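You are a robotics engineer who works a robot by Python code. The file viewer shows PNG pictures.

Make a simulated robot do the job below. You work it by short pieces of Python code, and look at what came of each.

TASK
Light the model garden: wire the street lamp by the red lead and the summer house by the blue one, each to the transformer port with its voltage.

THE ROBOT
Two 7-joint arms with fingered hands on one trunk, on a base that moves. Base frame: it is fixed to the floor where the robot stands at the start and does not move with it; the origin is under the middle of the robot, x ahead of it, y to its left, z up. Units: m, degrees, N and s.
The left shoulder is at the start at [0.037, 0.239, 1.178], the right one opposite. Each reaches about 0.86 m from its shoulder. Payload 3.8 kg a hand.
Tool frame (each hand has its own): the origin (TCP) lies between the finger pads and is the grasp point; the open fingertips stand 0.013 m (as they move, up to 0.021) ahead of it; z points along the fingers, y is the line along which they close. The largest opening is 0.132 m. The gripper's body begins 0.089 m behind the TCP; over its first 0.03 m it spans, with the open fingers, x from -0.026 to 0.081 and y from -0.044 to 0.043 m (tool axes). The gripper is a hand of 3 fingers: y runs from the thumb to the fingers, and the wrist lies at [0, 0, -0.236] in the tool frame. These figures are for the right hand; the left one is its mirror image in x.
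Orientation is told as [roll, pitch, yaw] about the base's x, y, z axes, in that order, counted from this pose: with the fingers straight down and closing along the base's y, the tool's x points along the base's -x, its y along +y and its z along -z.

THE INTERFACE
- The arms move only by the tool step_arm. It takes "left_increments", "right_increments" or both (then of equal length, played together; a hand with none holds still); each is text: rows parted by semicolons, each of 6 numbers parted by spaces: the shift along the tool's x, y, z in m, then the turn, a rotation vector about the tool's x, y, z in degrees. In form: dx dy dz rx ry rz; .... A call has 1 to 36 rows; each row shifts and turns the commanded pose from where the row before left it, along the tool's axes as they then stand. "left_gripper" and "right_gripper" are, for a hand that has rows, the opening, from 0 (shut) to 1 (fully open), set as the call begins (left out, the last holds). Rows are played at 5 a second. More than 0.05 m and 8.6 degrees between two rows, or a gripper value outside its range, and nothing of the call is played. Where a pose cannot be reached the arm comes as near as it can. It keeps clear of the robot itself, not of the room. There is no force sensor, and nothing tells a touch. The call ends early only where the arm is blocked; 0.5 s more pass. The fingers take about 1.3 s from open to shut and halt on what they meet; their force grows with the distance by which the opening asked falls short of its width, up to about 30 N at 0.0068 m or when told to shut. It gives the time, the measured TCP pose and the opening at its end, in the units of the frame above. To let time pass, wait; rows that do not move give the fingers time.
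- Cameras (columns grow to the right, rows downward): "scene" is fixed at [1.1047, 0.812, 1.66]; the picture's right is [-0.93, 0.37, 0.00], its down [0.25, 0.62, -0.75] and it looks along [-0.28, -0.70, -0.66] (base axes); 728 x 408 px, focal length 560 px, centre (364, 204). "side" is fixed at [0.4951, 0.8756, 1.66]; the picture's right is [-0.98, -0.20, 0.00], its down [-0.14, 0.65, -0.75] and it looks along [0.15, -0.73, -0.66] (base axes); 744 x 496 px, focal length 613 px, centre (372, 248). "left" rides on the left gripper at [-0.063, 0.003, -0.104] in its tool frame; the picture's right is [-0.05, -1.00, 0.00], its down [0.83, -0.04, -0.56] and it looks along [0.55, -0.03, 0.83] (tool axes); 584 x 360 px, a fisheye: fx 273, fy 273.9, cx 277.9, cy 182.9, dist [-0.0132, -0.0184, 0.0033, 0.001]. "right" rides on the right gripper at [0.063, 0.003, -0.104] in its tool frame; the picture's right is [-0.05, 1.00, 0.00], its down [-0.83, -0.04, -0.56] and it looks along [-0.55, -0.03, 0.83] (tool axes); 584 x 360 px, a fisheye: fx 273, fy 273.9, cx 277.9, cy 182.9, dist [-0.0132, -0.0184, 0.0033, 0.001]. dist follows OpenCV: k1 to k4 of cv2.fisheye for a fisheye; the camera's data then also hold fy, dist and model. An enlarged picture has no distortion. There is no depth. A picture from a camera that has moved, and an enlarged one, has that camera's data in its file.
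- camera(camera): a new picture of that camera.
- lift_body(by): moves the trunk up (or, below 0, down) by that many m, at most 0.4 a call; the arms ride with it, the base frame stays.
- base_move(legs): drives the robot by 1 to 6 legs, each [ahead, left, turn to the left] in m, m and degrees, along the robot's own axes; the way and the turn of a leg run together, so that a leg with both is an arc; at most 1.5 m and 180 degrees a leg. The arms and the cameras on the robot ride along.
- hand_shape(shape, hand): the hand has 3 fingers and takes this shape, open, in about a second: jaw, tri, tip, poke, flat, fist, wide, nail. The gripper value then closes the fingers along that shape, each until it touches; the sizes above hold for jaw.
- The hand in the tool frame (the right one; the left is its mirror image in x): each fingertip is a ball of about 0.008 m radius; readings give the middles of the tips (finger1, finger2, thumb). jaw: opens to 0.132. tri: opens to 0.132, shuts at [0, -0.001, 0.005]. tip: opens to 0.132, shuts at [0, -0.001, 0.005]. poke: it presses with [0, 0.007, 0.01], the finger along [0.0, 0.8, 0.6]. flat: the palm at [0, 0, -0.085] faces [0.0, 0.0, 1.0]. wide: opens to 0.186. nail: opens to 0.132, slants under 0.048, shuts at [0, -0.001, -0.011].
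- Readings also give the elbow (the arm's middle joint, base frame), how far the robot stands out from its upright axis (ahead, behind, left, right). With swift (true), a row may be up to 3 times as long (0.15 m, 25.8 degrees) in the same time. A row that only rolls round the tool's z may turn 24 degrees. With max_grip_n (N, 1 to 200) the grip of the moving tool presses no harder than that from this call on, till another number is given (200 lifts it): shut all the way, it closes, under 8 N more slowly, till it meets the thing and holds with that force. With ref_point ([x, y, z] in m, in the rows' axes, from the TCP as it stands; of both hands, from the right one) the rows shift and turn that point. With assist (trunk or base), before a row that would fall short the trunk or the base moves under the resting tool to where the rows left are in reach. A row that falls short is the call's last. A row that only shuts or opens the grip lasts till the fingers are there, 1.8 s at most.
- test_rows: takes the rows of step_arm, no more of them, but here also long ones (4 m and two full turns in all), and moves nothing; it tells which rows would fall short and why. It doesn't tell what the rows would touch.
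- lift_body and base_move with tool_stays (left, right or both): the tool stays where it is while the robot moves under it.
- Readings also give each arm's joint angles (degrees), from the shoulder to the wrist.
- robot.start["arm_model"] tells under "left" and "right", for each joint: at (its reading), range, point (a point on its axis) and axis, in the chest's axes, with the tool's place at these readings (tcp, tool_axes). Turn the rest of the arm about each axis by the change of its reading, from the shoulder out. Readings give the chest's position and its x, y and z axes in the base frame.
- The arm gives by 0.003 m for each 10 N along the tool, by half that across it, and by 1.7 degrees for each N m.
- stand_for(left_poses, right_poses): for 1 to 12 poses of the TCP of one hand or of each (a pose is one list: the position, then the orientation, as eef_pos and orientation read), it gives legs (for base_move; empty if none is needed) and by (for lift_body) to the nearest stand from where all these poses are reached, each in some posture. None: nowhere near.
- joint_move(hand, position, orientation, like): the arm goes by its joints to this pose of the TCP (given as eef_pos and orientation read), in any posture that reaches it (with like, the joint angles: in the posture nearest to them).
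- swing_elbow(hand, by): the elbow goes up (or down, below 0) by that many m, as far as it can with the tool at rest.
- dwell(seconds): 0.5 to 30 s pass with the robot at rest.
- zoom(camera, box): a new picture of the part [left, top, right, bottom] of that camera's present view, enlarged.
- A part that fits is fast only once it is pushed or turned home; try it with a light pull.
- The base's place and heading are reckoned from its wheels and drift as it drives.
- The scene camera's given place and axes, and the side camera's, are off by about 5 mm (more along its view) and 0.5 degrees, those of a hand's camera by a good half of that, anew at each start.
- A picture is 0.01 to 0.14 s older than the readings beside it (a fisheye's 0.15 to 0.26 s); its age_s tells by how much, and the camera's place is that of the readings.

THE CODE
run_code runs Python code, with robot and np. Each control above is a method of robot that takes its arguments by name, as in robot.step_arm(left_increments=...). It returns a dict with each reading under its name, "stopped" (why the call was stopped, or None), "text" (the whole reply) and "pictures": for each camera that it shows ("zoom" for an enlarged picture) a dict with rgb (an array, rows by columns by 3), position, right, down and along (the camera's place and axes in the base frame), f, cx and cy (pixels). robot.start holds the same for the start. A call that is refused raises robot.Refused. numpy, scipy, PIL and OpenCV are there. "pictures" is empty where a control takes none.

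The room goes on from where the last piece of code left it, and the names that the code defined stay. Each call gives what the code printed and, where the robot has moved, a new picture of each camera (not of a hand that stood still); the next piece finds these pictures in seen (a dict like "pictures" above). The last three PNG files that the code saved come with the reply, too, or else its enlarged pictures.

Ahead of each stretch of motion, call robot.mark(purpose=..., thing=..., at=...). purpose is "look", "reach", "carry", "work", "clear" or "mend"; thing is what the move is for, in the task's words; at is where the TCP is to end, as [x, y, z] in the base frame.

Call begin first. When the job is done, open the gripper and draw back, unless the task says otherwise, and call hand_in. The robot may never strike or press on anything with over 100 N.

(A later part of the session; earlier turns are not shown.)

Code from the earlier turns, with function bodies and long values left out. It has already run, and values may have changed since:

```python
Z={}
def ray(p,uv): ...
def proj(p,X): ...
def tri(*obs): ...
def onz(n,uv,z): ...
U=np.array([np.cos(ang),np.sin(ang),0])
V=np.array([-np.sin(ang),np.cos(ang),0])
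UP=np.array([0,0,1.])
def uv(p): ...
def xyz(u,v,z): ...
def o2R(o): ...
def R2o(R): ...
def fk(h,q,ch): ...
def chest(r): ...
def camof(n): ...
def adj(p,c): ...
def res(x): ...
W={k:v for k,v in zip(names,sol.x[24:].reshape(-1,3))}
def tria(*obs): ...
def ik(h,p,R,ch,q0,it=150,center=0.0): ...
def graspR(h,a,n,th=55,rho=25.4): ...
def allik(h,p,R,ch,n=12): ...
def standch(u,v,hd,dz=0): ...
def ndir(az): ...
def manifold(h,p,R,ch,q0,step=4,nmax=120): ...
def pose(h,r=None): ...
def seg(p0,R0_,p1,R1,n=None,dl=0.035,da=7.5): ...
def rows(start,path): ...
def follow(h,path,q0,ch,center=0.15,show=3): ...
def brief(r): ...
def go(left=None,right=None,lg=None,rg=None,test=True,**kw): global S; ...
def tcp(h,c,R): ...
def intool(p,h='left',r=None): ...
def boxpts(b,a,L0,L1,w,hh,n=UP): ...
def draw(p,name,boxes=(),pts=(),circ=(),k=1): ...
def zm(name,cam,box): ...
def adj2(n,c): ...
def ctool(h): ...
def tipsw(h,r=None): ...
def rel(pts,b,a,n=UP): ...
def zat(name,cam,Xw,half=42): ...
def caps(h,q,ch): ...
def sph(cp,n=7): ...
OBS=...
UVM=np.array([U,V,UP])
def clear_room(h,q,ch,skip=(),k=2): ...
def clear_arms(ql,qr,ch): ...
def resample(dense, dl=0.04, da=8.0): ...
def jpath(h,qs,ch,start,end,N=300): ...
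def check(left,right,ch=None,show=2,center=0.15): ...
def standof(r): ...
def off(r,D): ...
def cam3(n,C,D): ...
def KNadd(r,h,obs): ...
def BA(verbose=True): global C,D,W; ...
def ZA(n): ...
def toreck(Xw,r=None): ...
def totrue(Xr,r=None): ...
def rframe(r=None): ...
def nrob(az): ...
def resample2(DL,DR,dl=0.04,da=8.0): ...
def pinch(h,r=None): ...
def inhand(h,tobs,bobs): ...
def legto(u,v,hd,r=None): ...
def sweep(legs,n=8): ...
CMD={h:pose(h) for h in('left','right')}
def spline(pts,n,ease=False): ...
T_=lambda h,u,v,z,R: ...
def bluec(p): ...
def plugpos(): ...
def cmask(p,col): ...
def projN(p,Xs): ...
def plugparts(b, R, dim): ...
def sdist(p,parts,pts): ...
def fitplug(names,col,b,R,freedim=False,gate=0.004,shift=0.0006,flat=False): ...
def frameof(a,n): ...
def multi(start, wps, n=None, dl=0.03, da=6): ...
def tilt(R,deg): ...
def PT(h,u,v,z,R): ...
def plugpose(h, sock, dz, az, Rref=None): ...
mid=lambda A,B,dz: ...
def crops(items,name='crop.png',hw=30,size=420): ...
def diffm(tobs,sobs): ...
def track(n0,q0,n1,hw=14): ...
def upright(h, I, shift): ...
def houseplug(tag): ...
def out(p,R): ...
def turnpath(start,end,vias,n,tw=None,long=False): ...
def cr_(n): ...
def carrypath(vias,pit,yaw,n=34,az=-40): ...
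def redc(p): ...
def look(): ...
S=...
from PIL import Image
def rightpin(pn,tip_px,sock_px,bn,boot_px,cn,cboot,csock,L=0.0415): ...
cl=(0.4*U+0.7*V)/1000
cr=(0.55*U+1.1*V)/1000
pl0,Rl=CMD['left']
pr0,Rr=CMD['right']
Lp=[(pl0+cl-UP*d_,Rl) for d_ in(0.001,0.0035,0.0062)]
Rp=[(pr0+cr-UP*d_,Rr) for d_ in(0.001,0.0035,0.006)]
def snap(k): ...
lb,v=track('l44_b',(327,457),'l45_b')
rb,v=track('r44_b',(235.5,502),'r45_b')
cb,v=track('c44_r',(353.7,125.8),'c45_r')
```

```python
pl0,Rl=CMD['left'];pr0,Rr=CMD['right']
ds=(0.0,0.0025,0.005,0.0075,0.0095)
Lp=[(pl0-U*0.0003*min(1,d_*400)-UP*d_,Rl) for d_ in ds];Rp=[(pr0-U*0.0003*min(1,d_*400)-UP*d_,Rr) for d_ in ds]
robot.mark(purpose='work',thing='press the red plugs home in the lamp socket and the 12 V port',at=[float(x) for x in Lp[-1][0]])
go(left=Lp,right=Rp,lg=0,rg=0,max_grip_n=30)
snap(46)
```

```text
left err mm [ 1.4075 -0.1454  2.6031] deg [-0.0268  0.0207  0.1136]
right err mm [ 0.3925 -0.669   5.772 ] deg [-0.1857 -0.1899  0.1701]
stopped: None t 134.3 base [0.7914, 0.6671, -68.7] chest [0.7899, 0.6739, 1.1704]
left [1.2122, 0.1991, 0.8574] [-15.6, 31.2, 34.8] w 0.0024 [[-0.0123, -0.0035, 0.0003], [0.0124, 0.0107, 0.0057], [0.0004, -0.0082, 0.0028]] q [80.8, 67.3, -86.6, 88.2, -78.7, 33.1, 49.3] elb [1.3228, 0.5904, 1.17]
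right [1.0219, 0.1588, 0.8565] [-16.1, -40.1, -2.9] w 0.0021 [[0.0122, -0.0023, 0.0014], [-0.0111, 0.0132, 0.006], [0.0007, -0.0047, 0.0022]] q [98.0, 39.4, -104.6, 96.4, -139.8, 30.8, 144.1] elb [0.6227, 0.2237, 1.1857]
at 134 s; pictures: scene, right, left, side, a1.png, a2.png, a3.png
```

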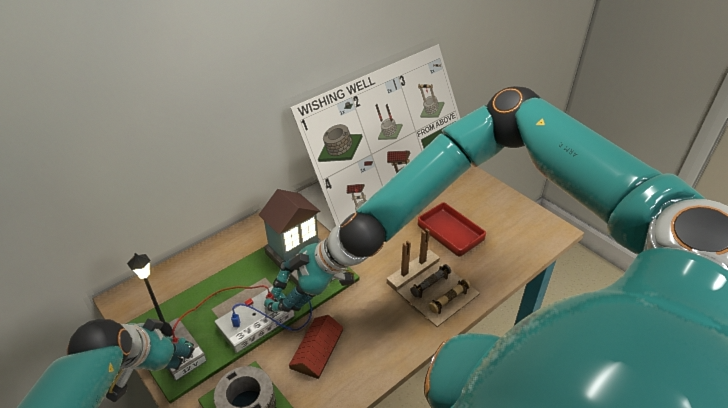

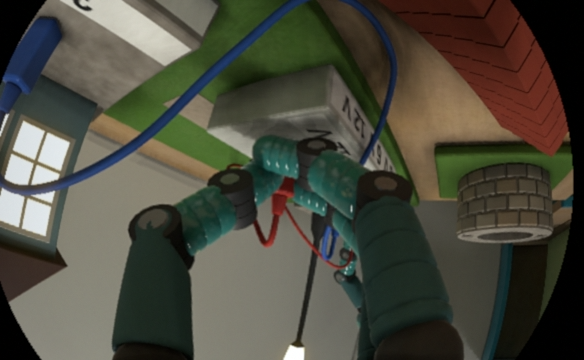

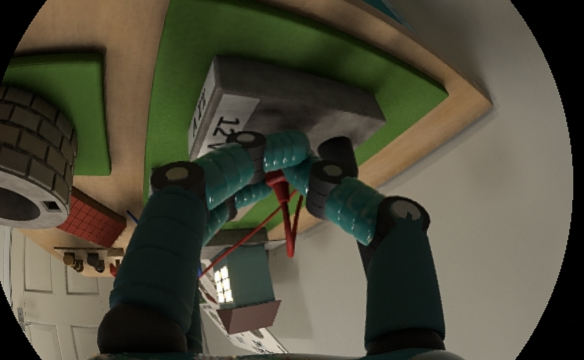

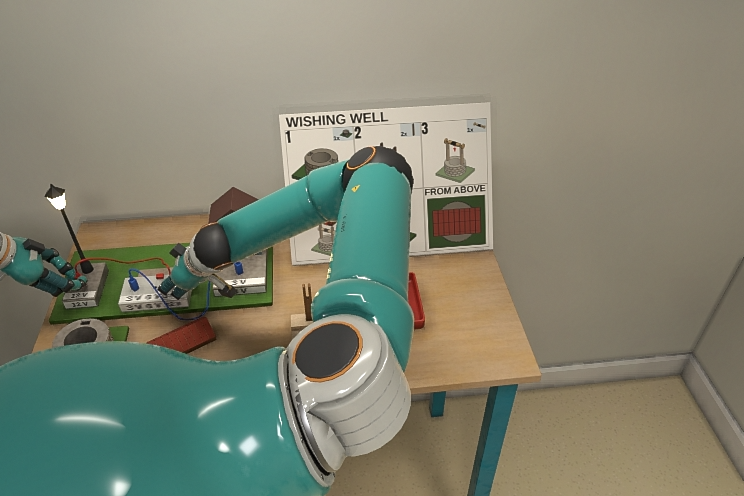

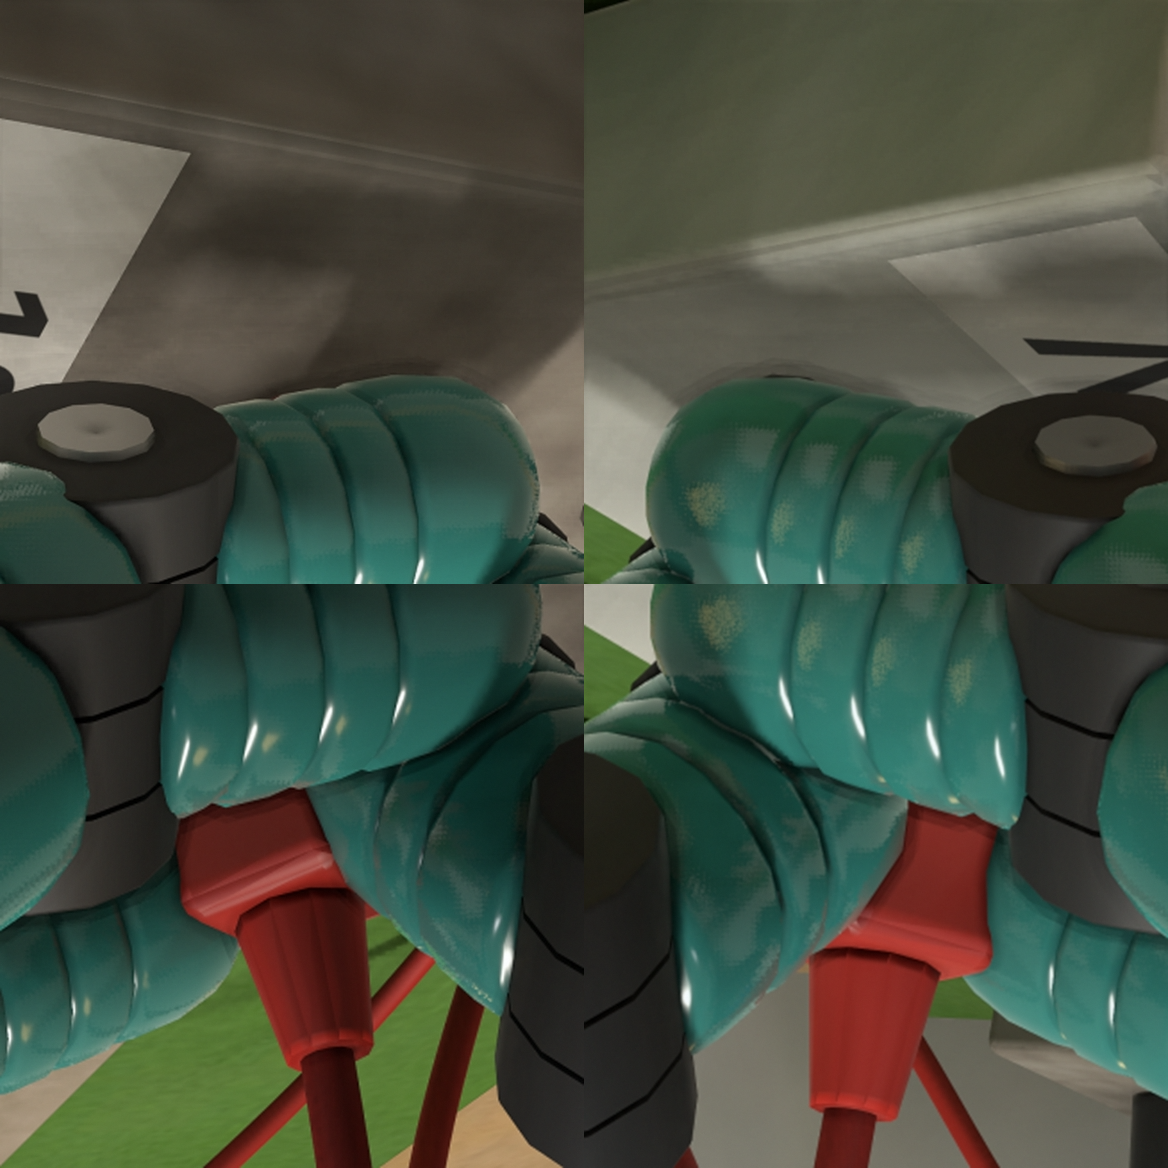

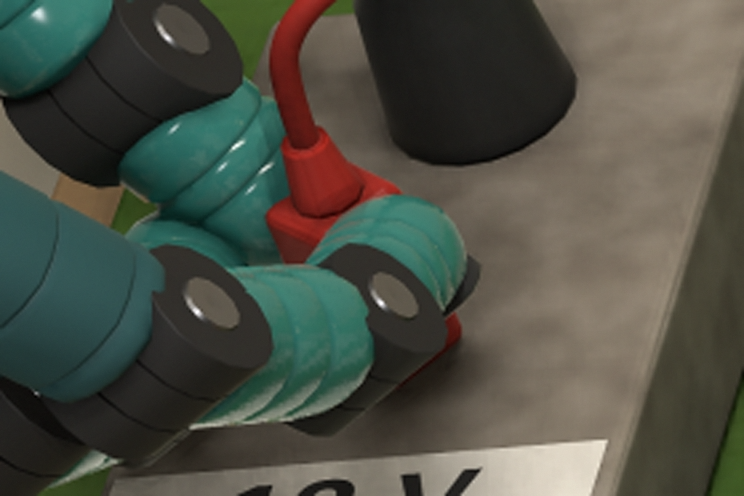

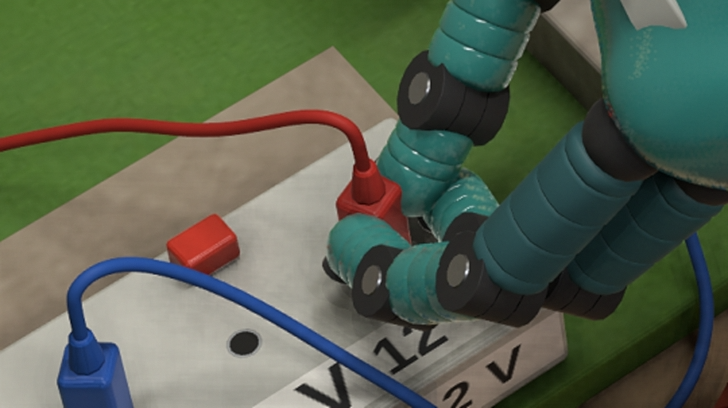

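```python
b,e=tria(('l46_b',(329,463)),('s46_p',(305,140)));print('left boot',uv(b),e,uv(b-W['lamp'])*1000)
b,e=tria(('r46_b',(269,521)),('c46_r',(364,167)));print('right boot',uv(b),e,uv(b-W['T12'])*1000)
for n,s_,px in(('s46_p','lamp',(305,140)),('c46_r','T12',(364,167))):
    print(n,px,[ (h_,proj(ZA(n),W[s_]+UP*h_/1000)-proj(ZA(n),W[s_])+({'lamp':np.array([398,350.5]),'T12':np.array([379.2,259.4])}[s_])) for h_ in(33,34,35,36)])
print('blue T3 boot in c46_r (78,337):',[proj(ZA('c46_r'),W['T3']+UP*h_/1000) for h_ in(33,34,35,36)])
print([uv(t) for t in tipsw('right')],[uv(t) for t in tipsw('left')])
```

```text
left boot [ 1.1977 -0.2076  0.8717] [0.9, 0.9] [-0.7435  1.7463 34.7383]
right boot [ 1.024  -0.1853  0.8719] [0.2, 0.2] [ 0.1552  1.4017 34.9344]
s46_p (305, 140) [(33, array([309.1246, 149.3986])), (34, array([306.3787, 143.1855])), (35, array([303.6297, 136.9652])), (36, array([300.8775, 130.7377]))]
c46_r (364, 167) [(33, array([361.9881, 167.1832])), (34, array([361.4549, 164.3264])), (35, array([360.921 , 161.4657])), (36, array([360.3863, 158.6013]))]
blue T3 boot in c46_r (78,337): [array([ 80.8414, 338.6615]), array([ 80.0981, 335.8198]), array([ 79.3537, 332.9743]), array([ 78.6083, 330.1248])]
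[array([ 1.0093, -0.1781,  0.8481]), array([ 1.0362, -0.1741,  0.8564]), array([ 1.0166, -0.1838,  0.8554])] [array([ 1.2231, -0.2025,  0.8516]), array([ 1.1949, -0.1979,  0.8567]), array([ 1.2135, -0.2107,  0.8572])]
at 134 s; pictures: none, as the robot has not moved
```

```python
pl0,Rl=CMD['left'];pr0,Rr=CMD['right']
Lp=[(pl0+UP*0.0003,Rl)]+out(pl0+UP*0.0005,Rl)
Rp=[(pr0+UP*0.002,Rr)]+out(pr0+UP*0.003,Rr)
Q=check(Lp,Rp,show=2)
robot.mark(purpose='clear',thing='let go of the red plugs',at=[float(x) for x in Lp[-1][0]])
go(left=Lp,right=Rp,lg=0.11,rg=0.11)
zm('s47_l','side',[45,250,123,302]);zm('s47_t','side',[115,255,193,307]);zat('c47_r','scene',W['T12']+UP*0.02,half=25)
```

```text
0 arms (142, 'g2', 'g2') L [ 79.  67. -83.  88. -80.  35.  49.] 0.0 [(-3, 'lplinth', 'f2'), (17, 'lpost', 'th2')] R [  83.   40.  -84.   96. -136.   42.  124.] 0.0 [(-6, 'trafo', 'f2'), (19, 'roof', 'f2')]
2 arms (144, 'g2', 'g2') L [ 76.  67. -79.  88. -83.  37.  50.] 0.0 [(-1, 'lplinth', 'f2'), (18, 'lpost', 'th2')] R [  73.   39.  -71.   97. -136.   49.  114.] 0.0 [(-3, 'trafo', 'f2'), (21, 'roof', 'f2')]
4 arms (167, 'g2', 'g2') L [ 74.  70. -75.  92. -83.  39.  50.] 0.0 [(13, 'lplinth', 'f2'), (33, 'lpost', 'th2')] R [  69.   40.  -65.  102. -137.   54.  111.] 0.0 [(11, 'trafo', 'f2'), (28, 'roof', 'f2')]
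6 arms (198, 'g2', 'g2') L [ 74.  76. -72.  97. -81.  43.  50.] 0.0 [(55, 'lplinth', 'f2'), (55, 'lpost', 'th2')] R [  69.   44.  -61.  109. -134.   60.  111.] 0.0 [(51, 'trafo', 'f2'), (58, 'roof', 'f2')]
left err mm [-1.4402 -0.0918 -0.4969] deg [0.1137 0.1183 0.11  ]
right err mm [ 0.2941 -0.2043  0.872 ] deg [-0.0933  0.1057  0.1346]
stopped: None t 136.2 base [0.7914, 0.6672, -68.7] chest [0.7908, 0.673, 1.1715]
left [1.2275, 0.2348, 0.9098] [-15.4, 31.2, 34.9] w 0.014 [[-0.012, 0.0145, 0.005], [0.0119, 0.0151, 0.0053], [0.0003, -0.0161, 0.0046]] q [83.3, 77.4, -84.5, 97.4, -76.6, 37.2, 49.4] elb [1.3369, 0.6337, 1.2043]
right [0.9862, 0.1775, 0.9096] [-16.0, -39.8, -3.0] w 0.0146 [[0.0126, 0.0146, 0.0054], [-0.0114, 0.0153, 0.0059], [0.0006, -0.016, 0.0043]] q [103.3, 48.8, -103.5, 109.9, -136.7, 35.5, 144.0] elb [0.5825, 0.2276, 1.2289]
at 136 s; pictures: scene, right, left, side, s47_l.png, s47_t.png, c47_r.png
```

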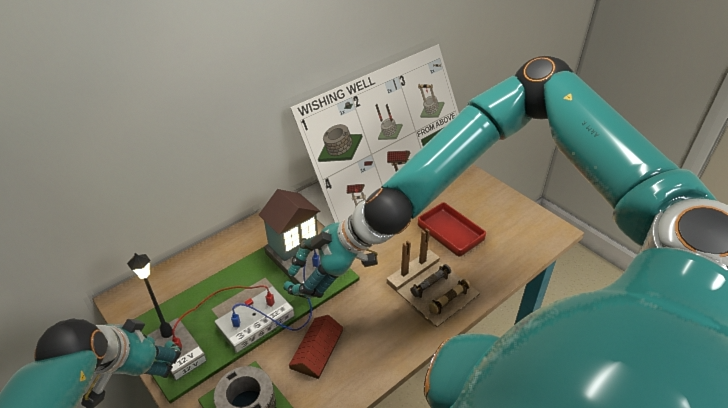

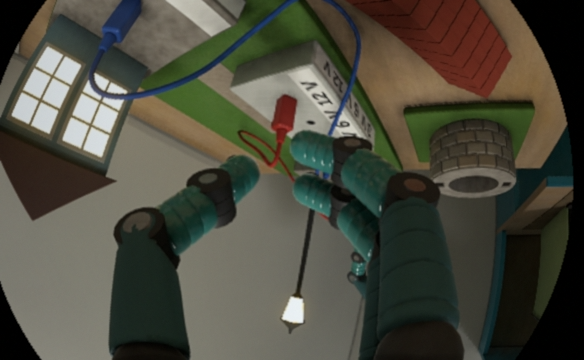

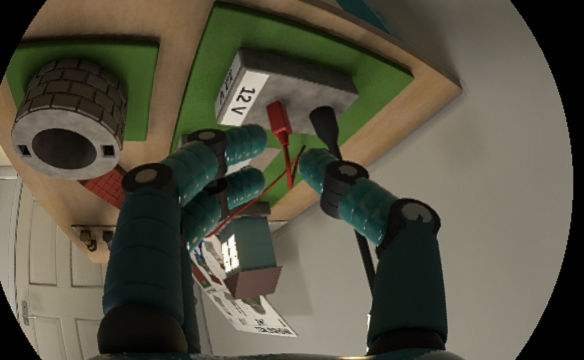

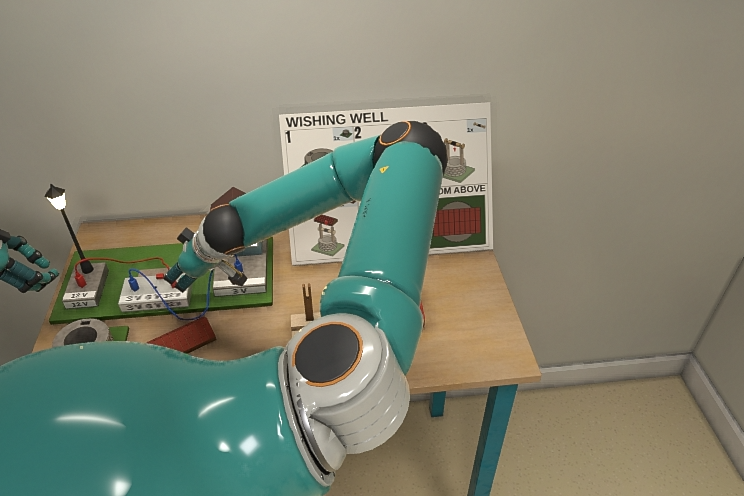

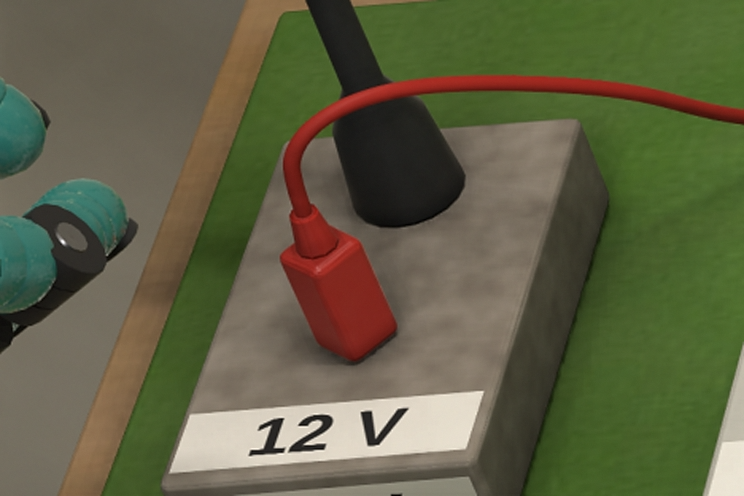

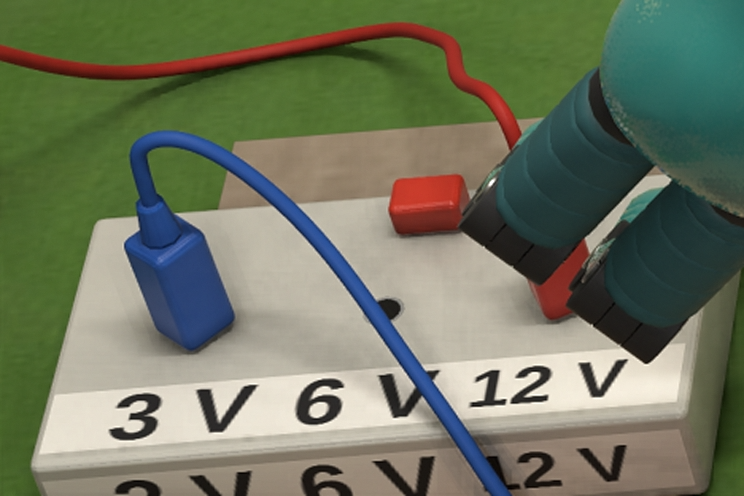

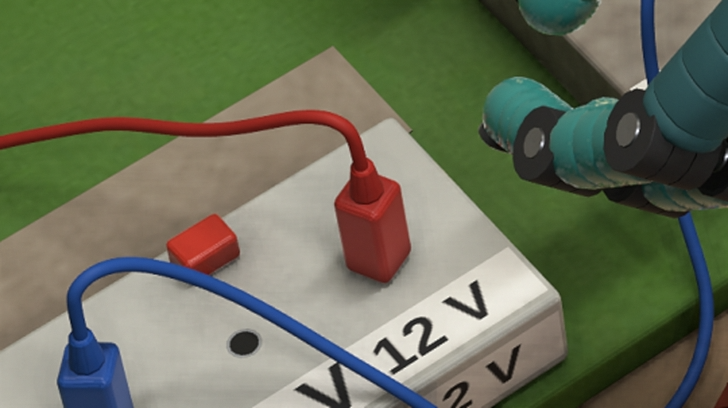

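```python
zm('l47_p','left',[250,90,310,150]);zm('r47_p','right',[255,85,315,145]);zm('r47_h','right',[85,0,150,65])
```

```text
at 136 s; pictures: l47_p.png, r47_p.png, r47_h.png
```

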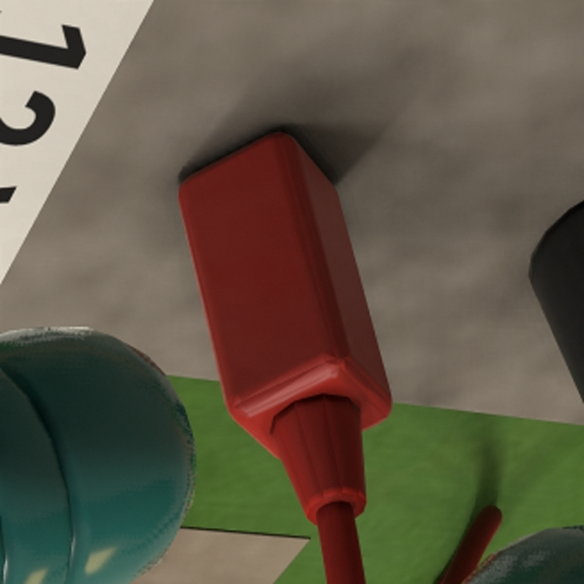

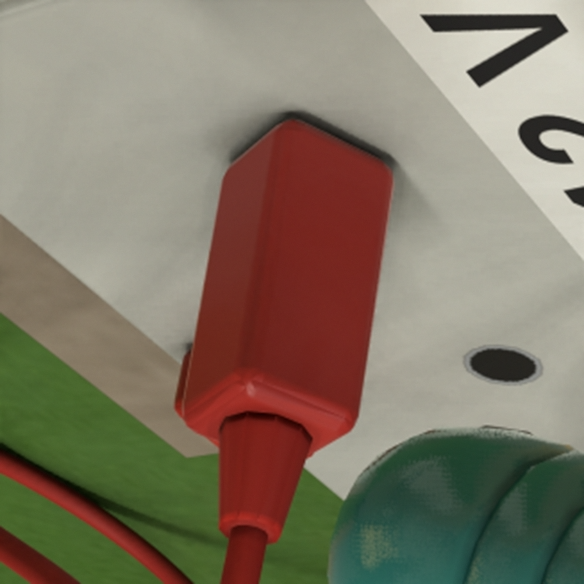

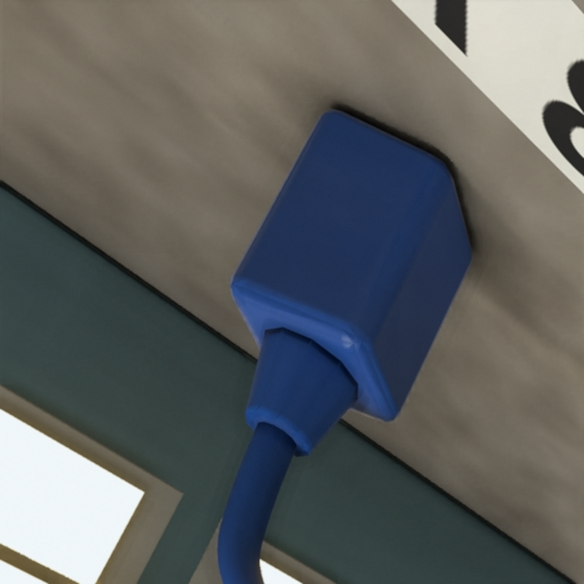

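```python
pl0,Rl=CMD['left'];pr0,Rr=CMD['right']
el=(pl0+0.09*V+0.07*UP-0.01*U,Rl);er=(pr0+0.09*V+0.08*UP-0.02*U,Rr)
Lp=seg(*CMD['left'],*el,n=6);Rp=seg(*CMD['right'],*er,n=6)
Q=check(Lp,Rp,show=2)
print('elbow now',uv(np.array(S['left_elbow'])))
print(robot.test_rows(left_increments=rows(CMD['left'],Lp),right_increments=rows(CMD['right'],Rp))['text'])
```

```text
0 arms (199, 'g2', 'g2') L [ 82.  80. -81. 101. -79.  38.  52.] 0.0 [(63, 'lantern', 'th'), (67, 'lpost', 'th2')] R [  88.   51.  -82.  114. -133.   49.  129.] 0.0 [(69, 'trafo', 'f2'), (70, 'roof', 'f2')]
2 arms (203, 'g2', 'g2') L [ 79.  85. -76. 109. -82.  41.  57.] 0.0 [(75, 'well', 'f2'), (80, 'lantern', 'th')] R [  76.   51.  -65.  122. -132.   62.  122.] 0.0 [(97, 'roof', 'f2'), (106, 'trafo', 'f2')]
4 arms (206, 'g2', 'g2') L [ 78.  90. -72. 117. -83.  43.  61.] 0.0 [(94, 'well', 'f2'), (104, 'lantern', 'th')] R [  73.   51.  -57.  129. -131.   71.  123.] 0.0 [(123, 'roof', 'f2'), (141, 'blueH', 'th2')]
5 arms (208, 'g2', 'g2') L [ 77.  92. -70. 120. -83.  44.  63.] 0.0 [(104, 'well', 'f2'), (117, 'lantern', 'th')] R [  72.   51.  -55.  132. -130.   74.  124.] 0.0 [(137, 'roof', 'f2'), (159, 'blueH', 'th2')]
elbow now [1.4698 0.1691 1.2043]
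every row is in reach
left fingertips at the last pose, as now bent (base frame): [[1.187, 0.331, 0.967], [1.17, 0.319, 0.979], [1.199, 0.303, 0.98]]
right fingertips at the last pose, as now bent (base frame): [[0.935, 0.269, 0.976], [0.954, 0.269, 0.99], [0.937, 0.239, 0.991]]
at 136 s; pictures: scene, side
```

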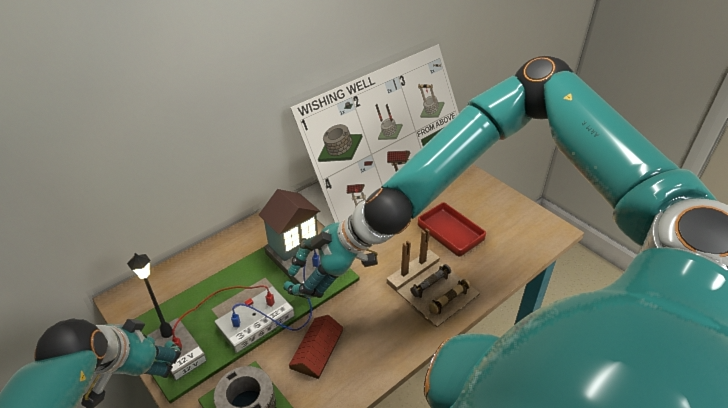

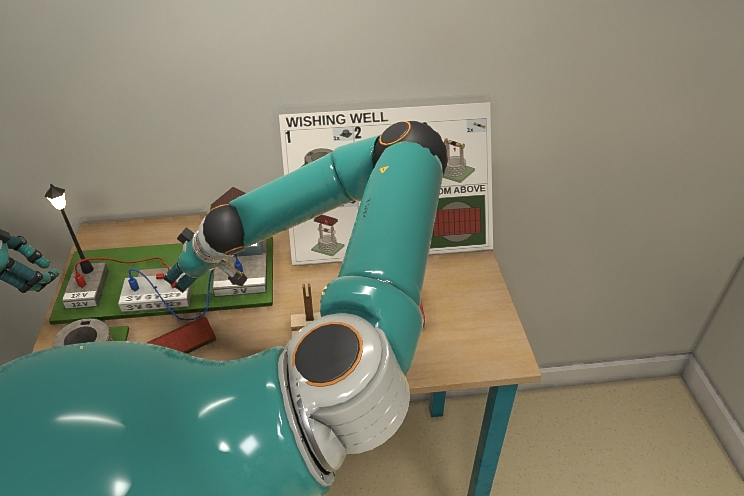

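```python
print(OBS.keys(),{k:v for k,v in OBS.items() if 'ben' in k})
ch=chest(S)
for q in(S['left_joint angles'],Q['left'][-1][0]):
    K,Pp,Rr_=sph(caps('left',np.array(q),ch));Qq=Pp@UVM.T;i=(Qq[:,0]+Rr_).argmax();print(K[i],Qq[i],Rr_[i],clear_room('left',np.array(q),ch,k=6))
```

```text
dict_keys(['table', 'wall', 'tray', 'posts', 'rack', 'house', 'hplinth', 'trafo', 'redbtn', 'lplinth', 'lpost', 'lantern', 'well', 'roof', 'bench', 'poster0', 'poster1', 'poster2', 'poster3', 'poster4', 'poster5', 'blueT3', 'blueH']) {'bench': ([1.5, 0.45, 0], [2.3, 2.1, 1.1])}
upper [1.4715 0.1676 1.2033] 0.06 [(55, 'lpost', 'th2'), (56, 'lplinth', 'f2'), (59, 'lantern', 'th'), (69, 'well', 'f2'), (90, 'table', 'f2'), (110, 'blueT3', 'g2')]
upper [1.5053 0.2413 1.2322] 0.06 [(104, 'well', 'f2'), (117, 'lantern', 'th'), (134, 'lpost', 'th2'), (151, 'lplinth', 'th2'), (158, 'table', 'f2'), (162, 'blueT3', 'g2')]
at 136 s; pictures: none, as the robot has not moved
```

```python
robot.mark(purpose='clear',thing='hands away from the model garden',at=[float(x) for x in el[0]])
go(left=Lp,right=Rp,lg=1.0,rg=1.0)
zm('s48','side',[30,170,300,350]);zm('c48','scene',[95,185,395,405])
a=robot.start['pictures']
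Image.fromarray(np.vstack([a['scene']['rgb'],robot.camera(camera='scene')['pictures']['scene']['rgb']])).save('cmp.png')
```

```text
left err mm [-0.1698  0.0325  1.7031] deg [0.1708 0.0362 0.1102]
right err mm [-0.469  -0.9574  1.672 ] deg [-0.088   0.2055  0.1347]
stopped: None t 138.0 base [0.7914, 0.6671, -68.7] chest [0.7903, 0.6727, 1.1707]
left [1.1903, 0.3169, 0.982] [-15.4, 31.1, 34.9] w 0.1315 [[-0.0118, 0.0734, 0.0043], [0.0123, 0.0743, 0.0046], [-0.0005, -0.0742, 0.0043]] q [88.1, 93.1, -82.5, 120.4, -81.2, 40.8, 62.5] elb [1.3445, 0.7083, 1.2488]
right [0.9375, 0.2555, 0.9904] [-16.0, -39.7, -3.0] w 0.1315 [[0.0119, 0.0747, 0.0052], [-0.0124, 0.0741, 0.0045], [-0.0004, -0.0756, 0.0037]] q [112.1, 59.2, -100.1, 132.9, -133.0, 46.9, 150.8] elb [0.536, 0.2408, 1.283]
at 138 s; pictures: scene, right, left, side, s48.png, c48.png, cmp.png
```

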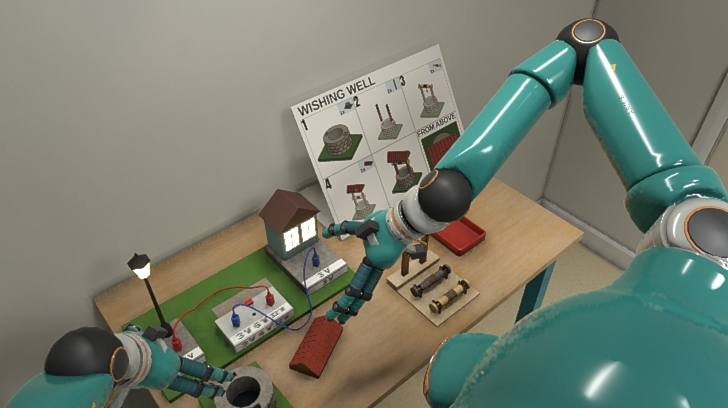

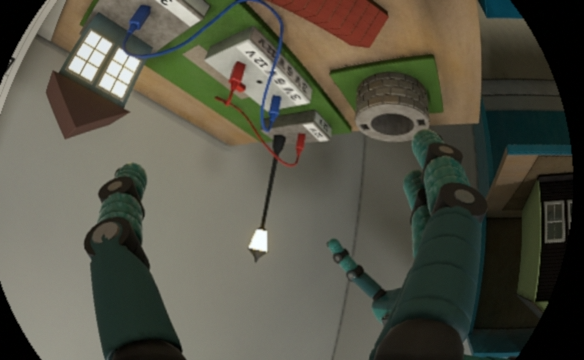

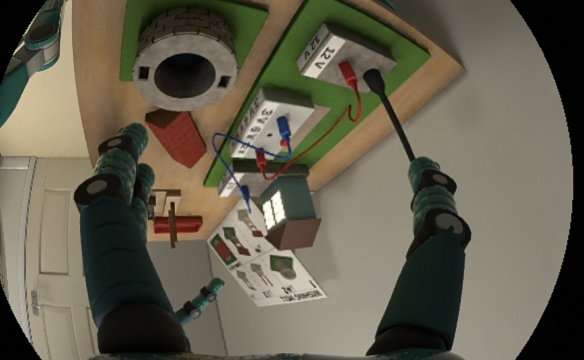

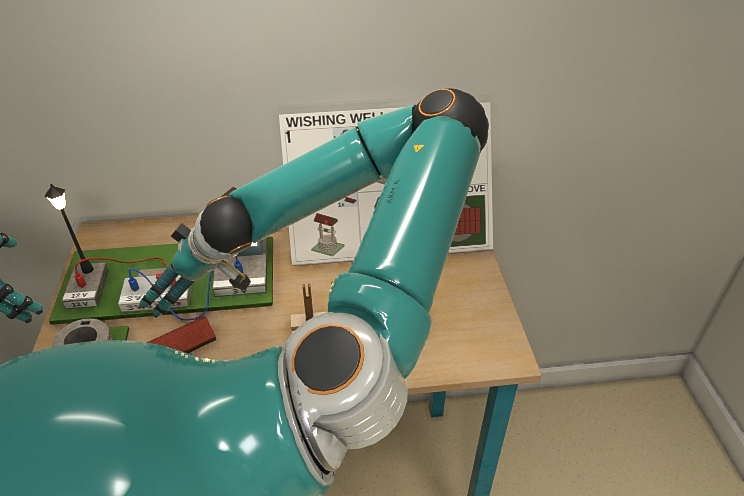

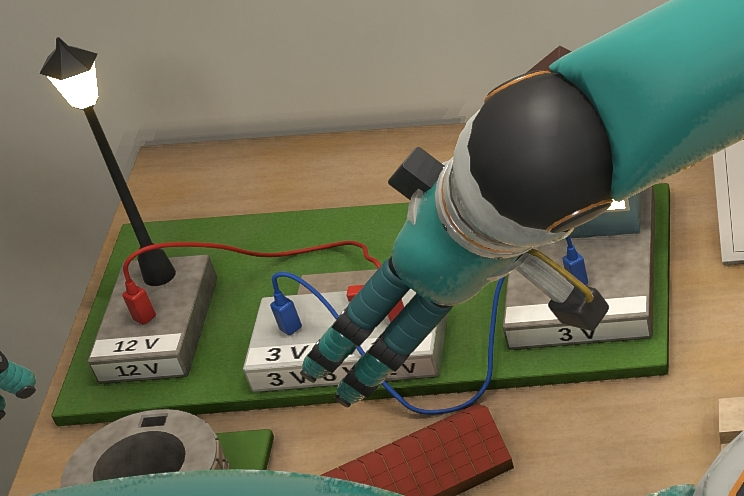

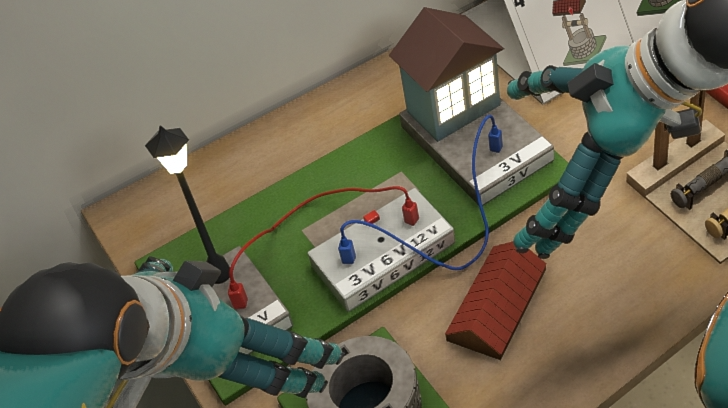

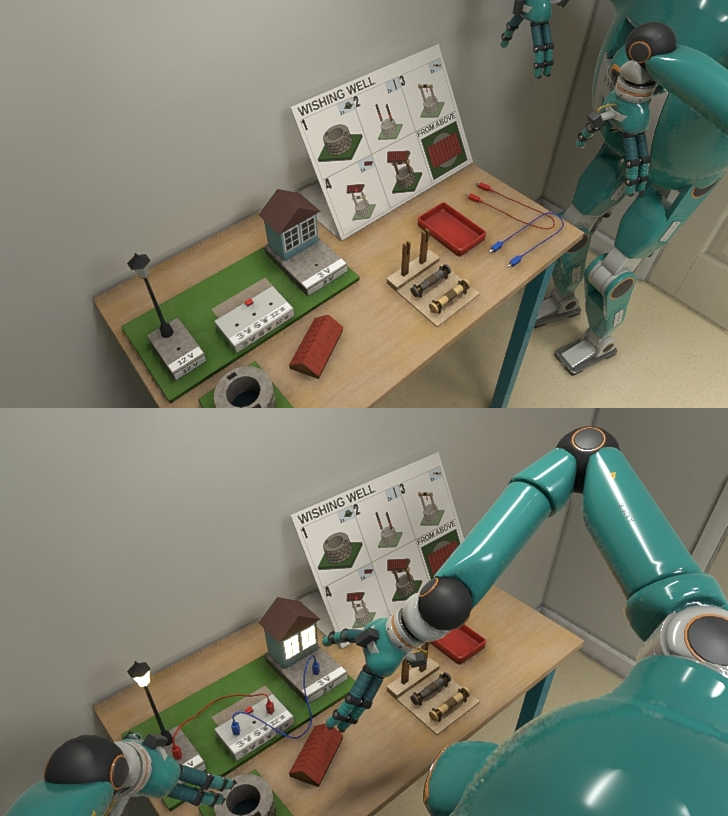

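Request:
hand_in()

```text
Handed in.
```

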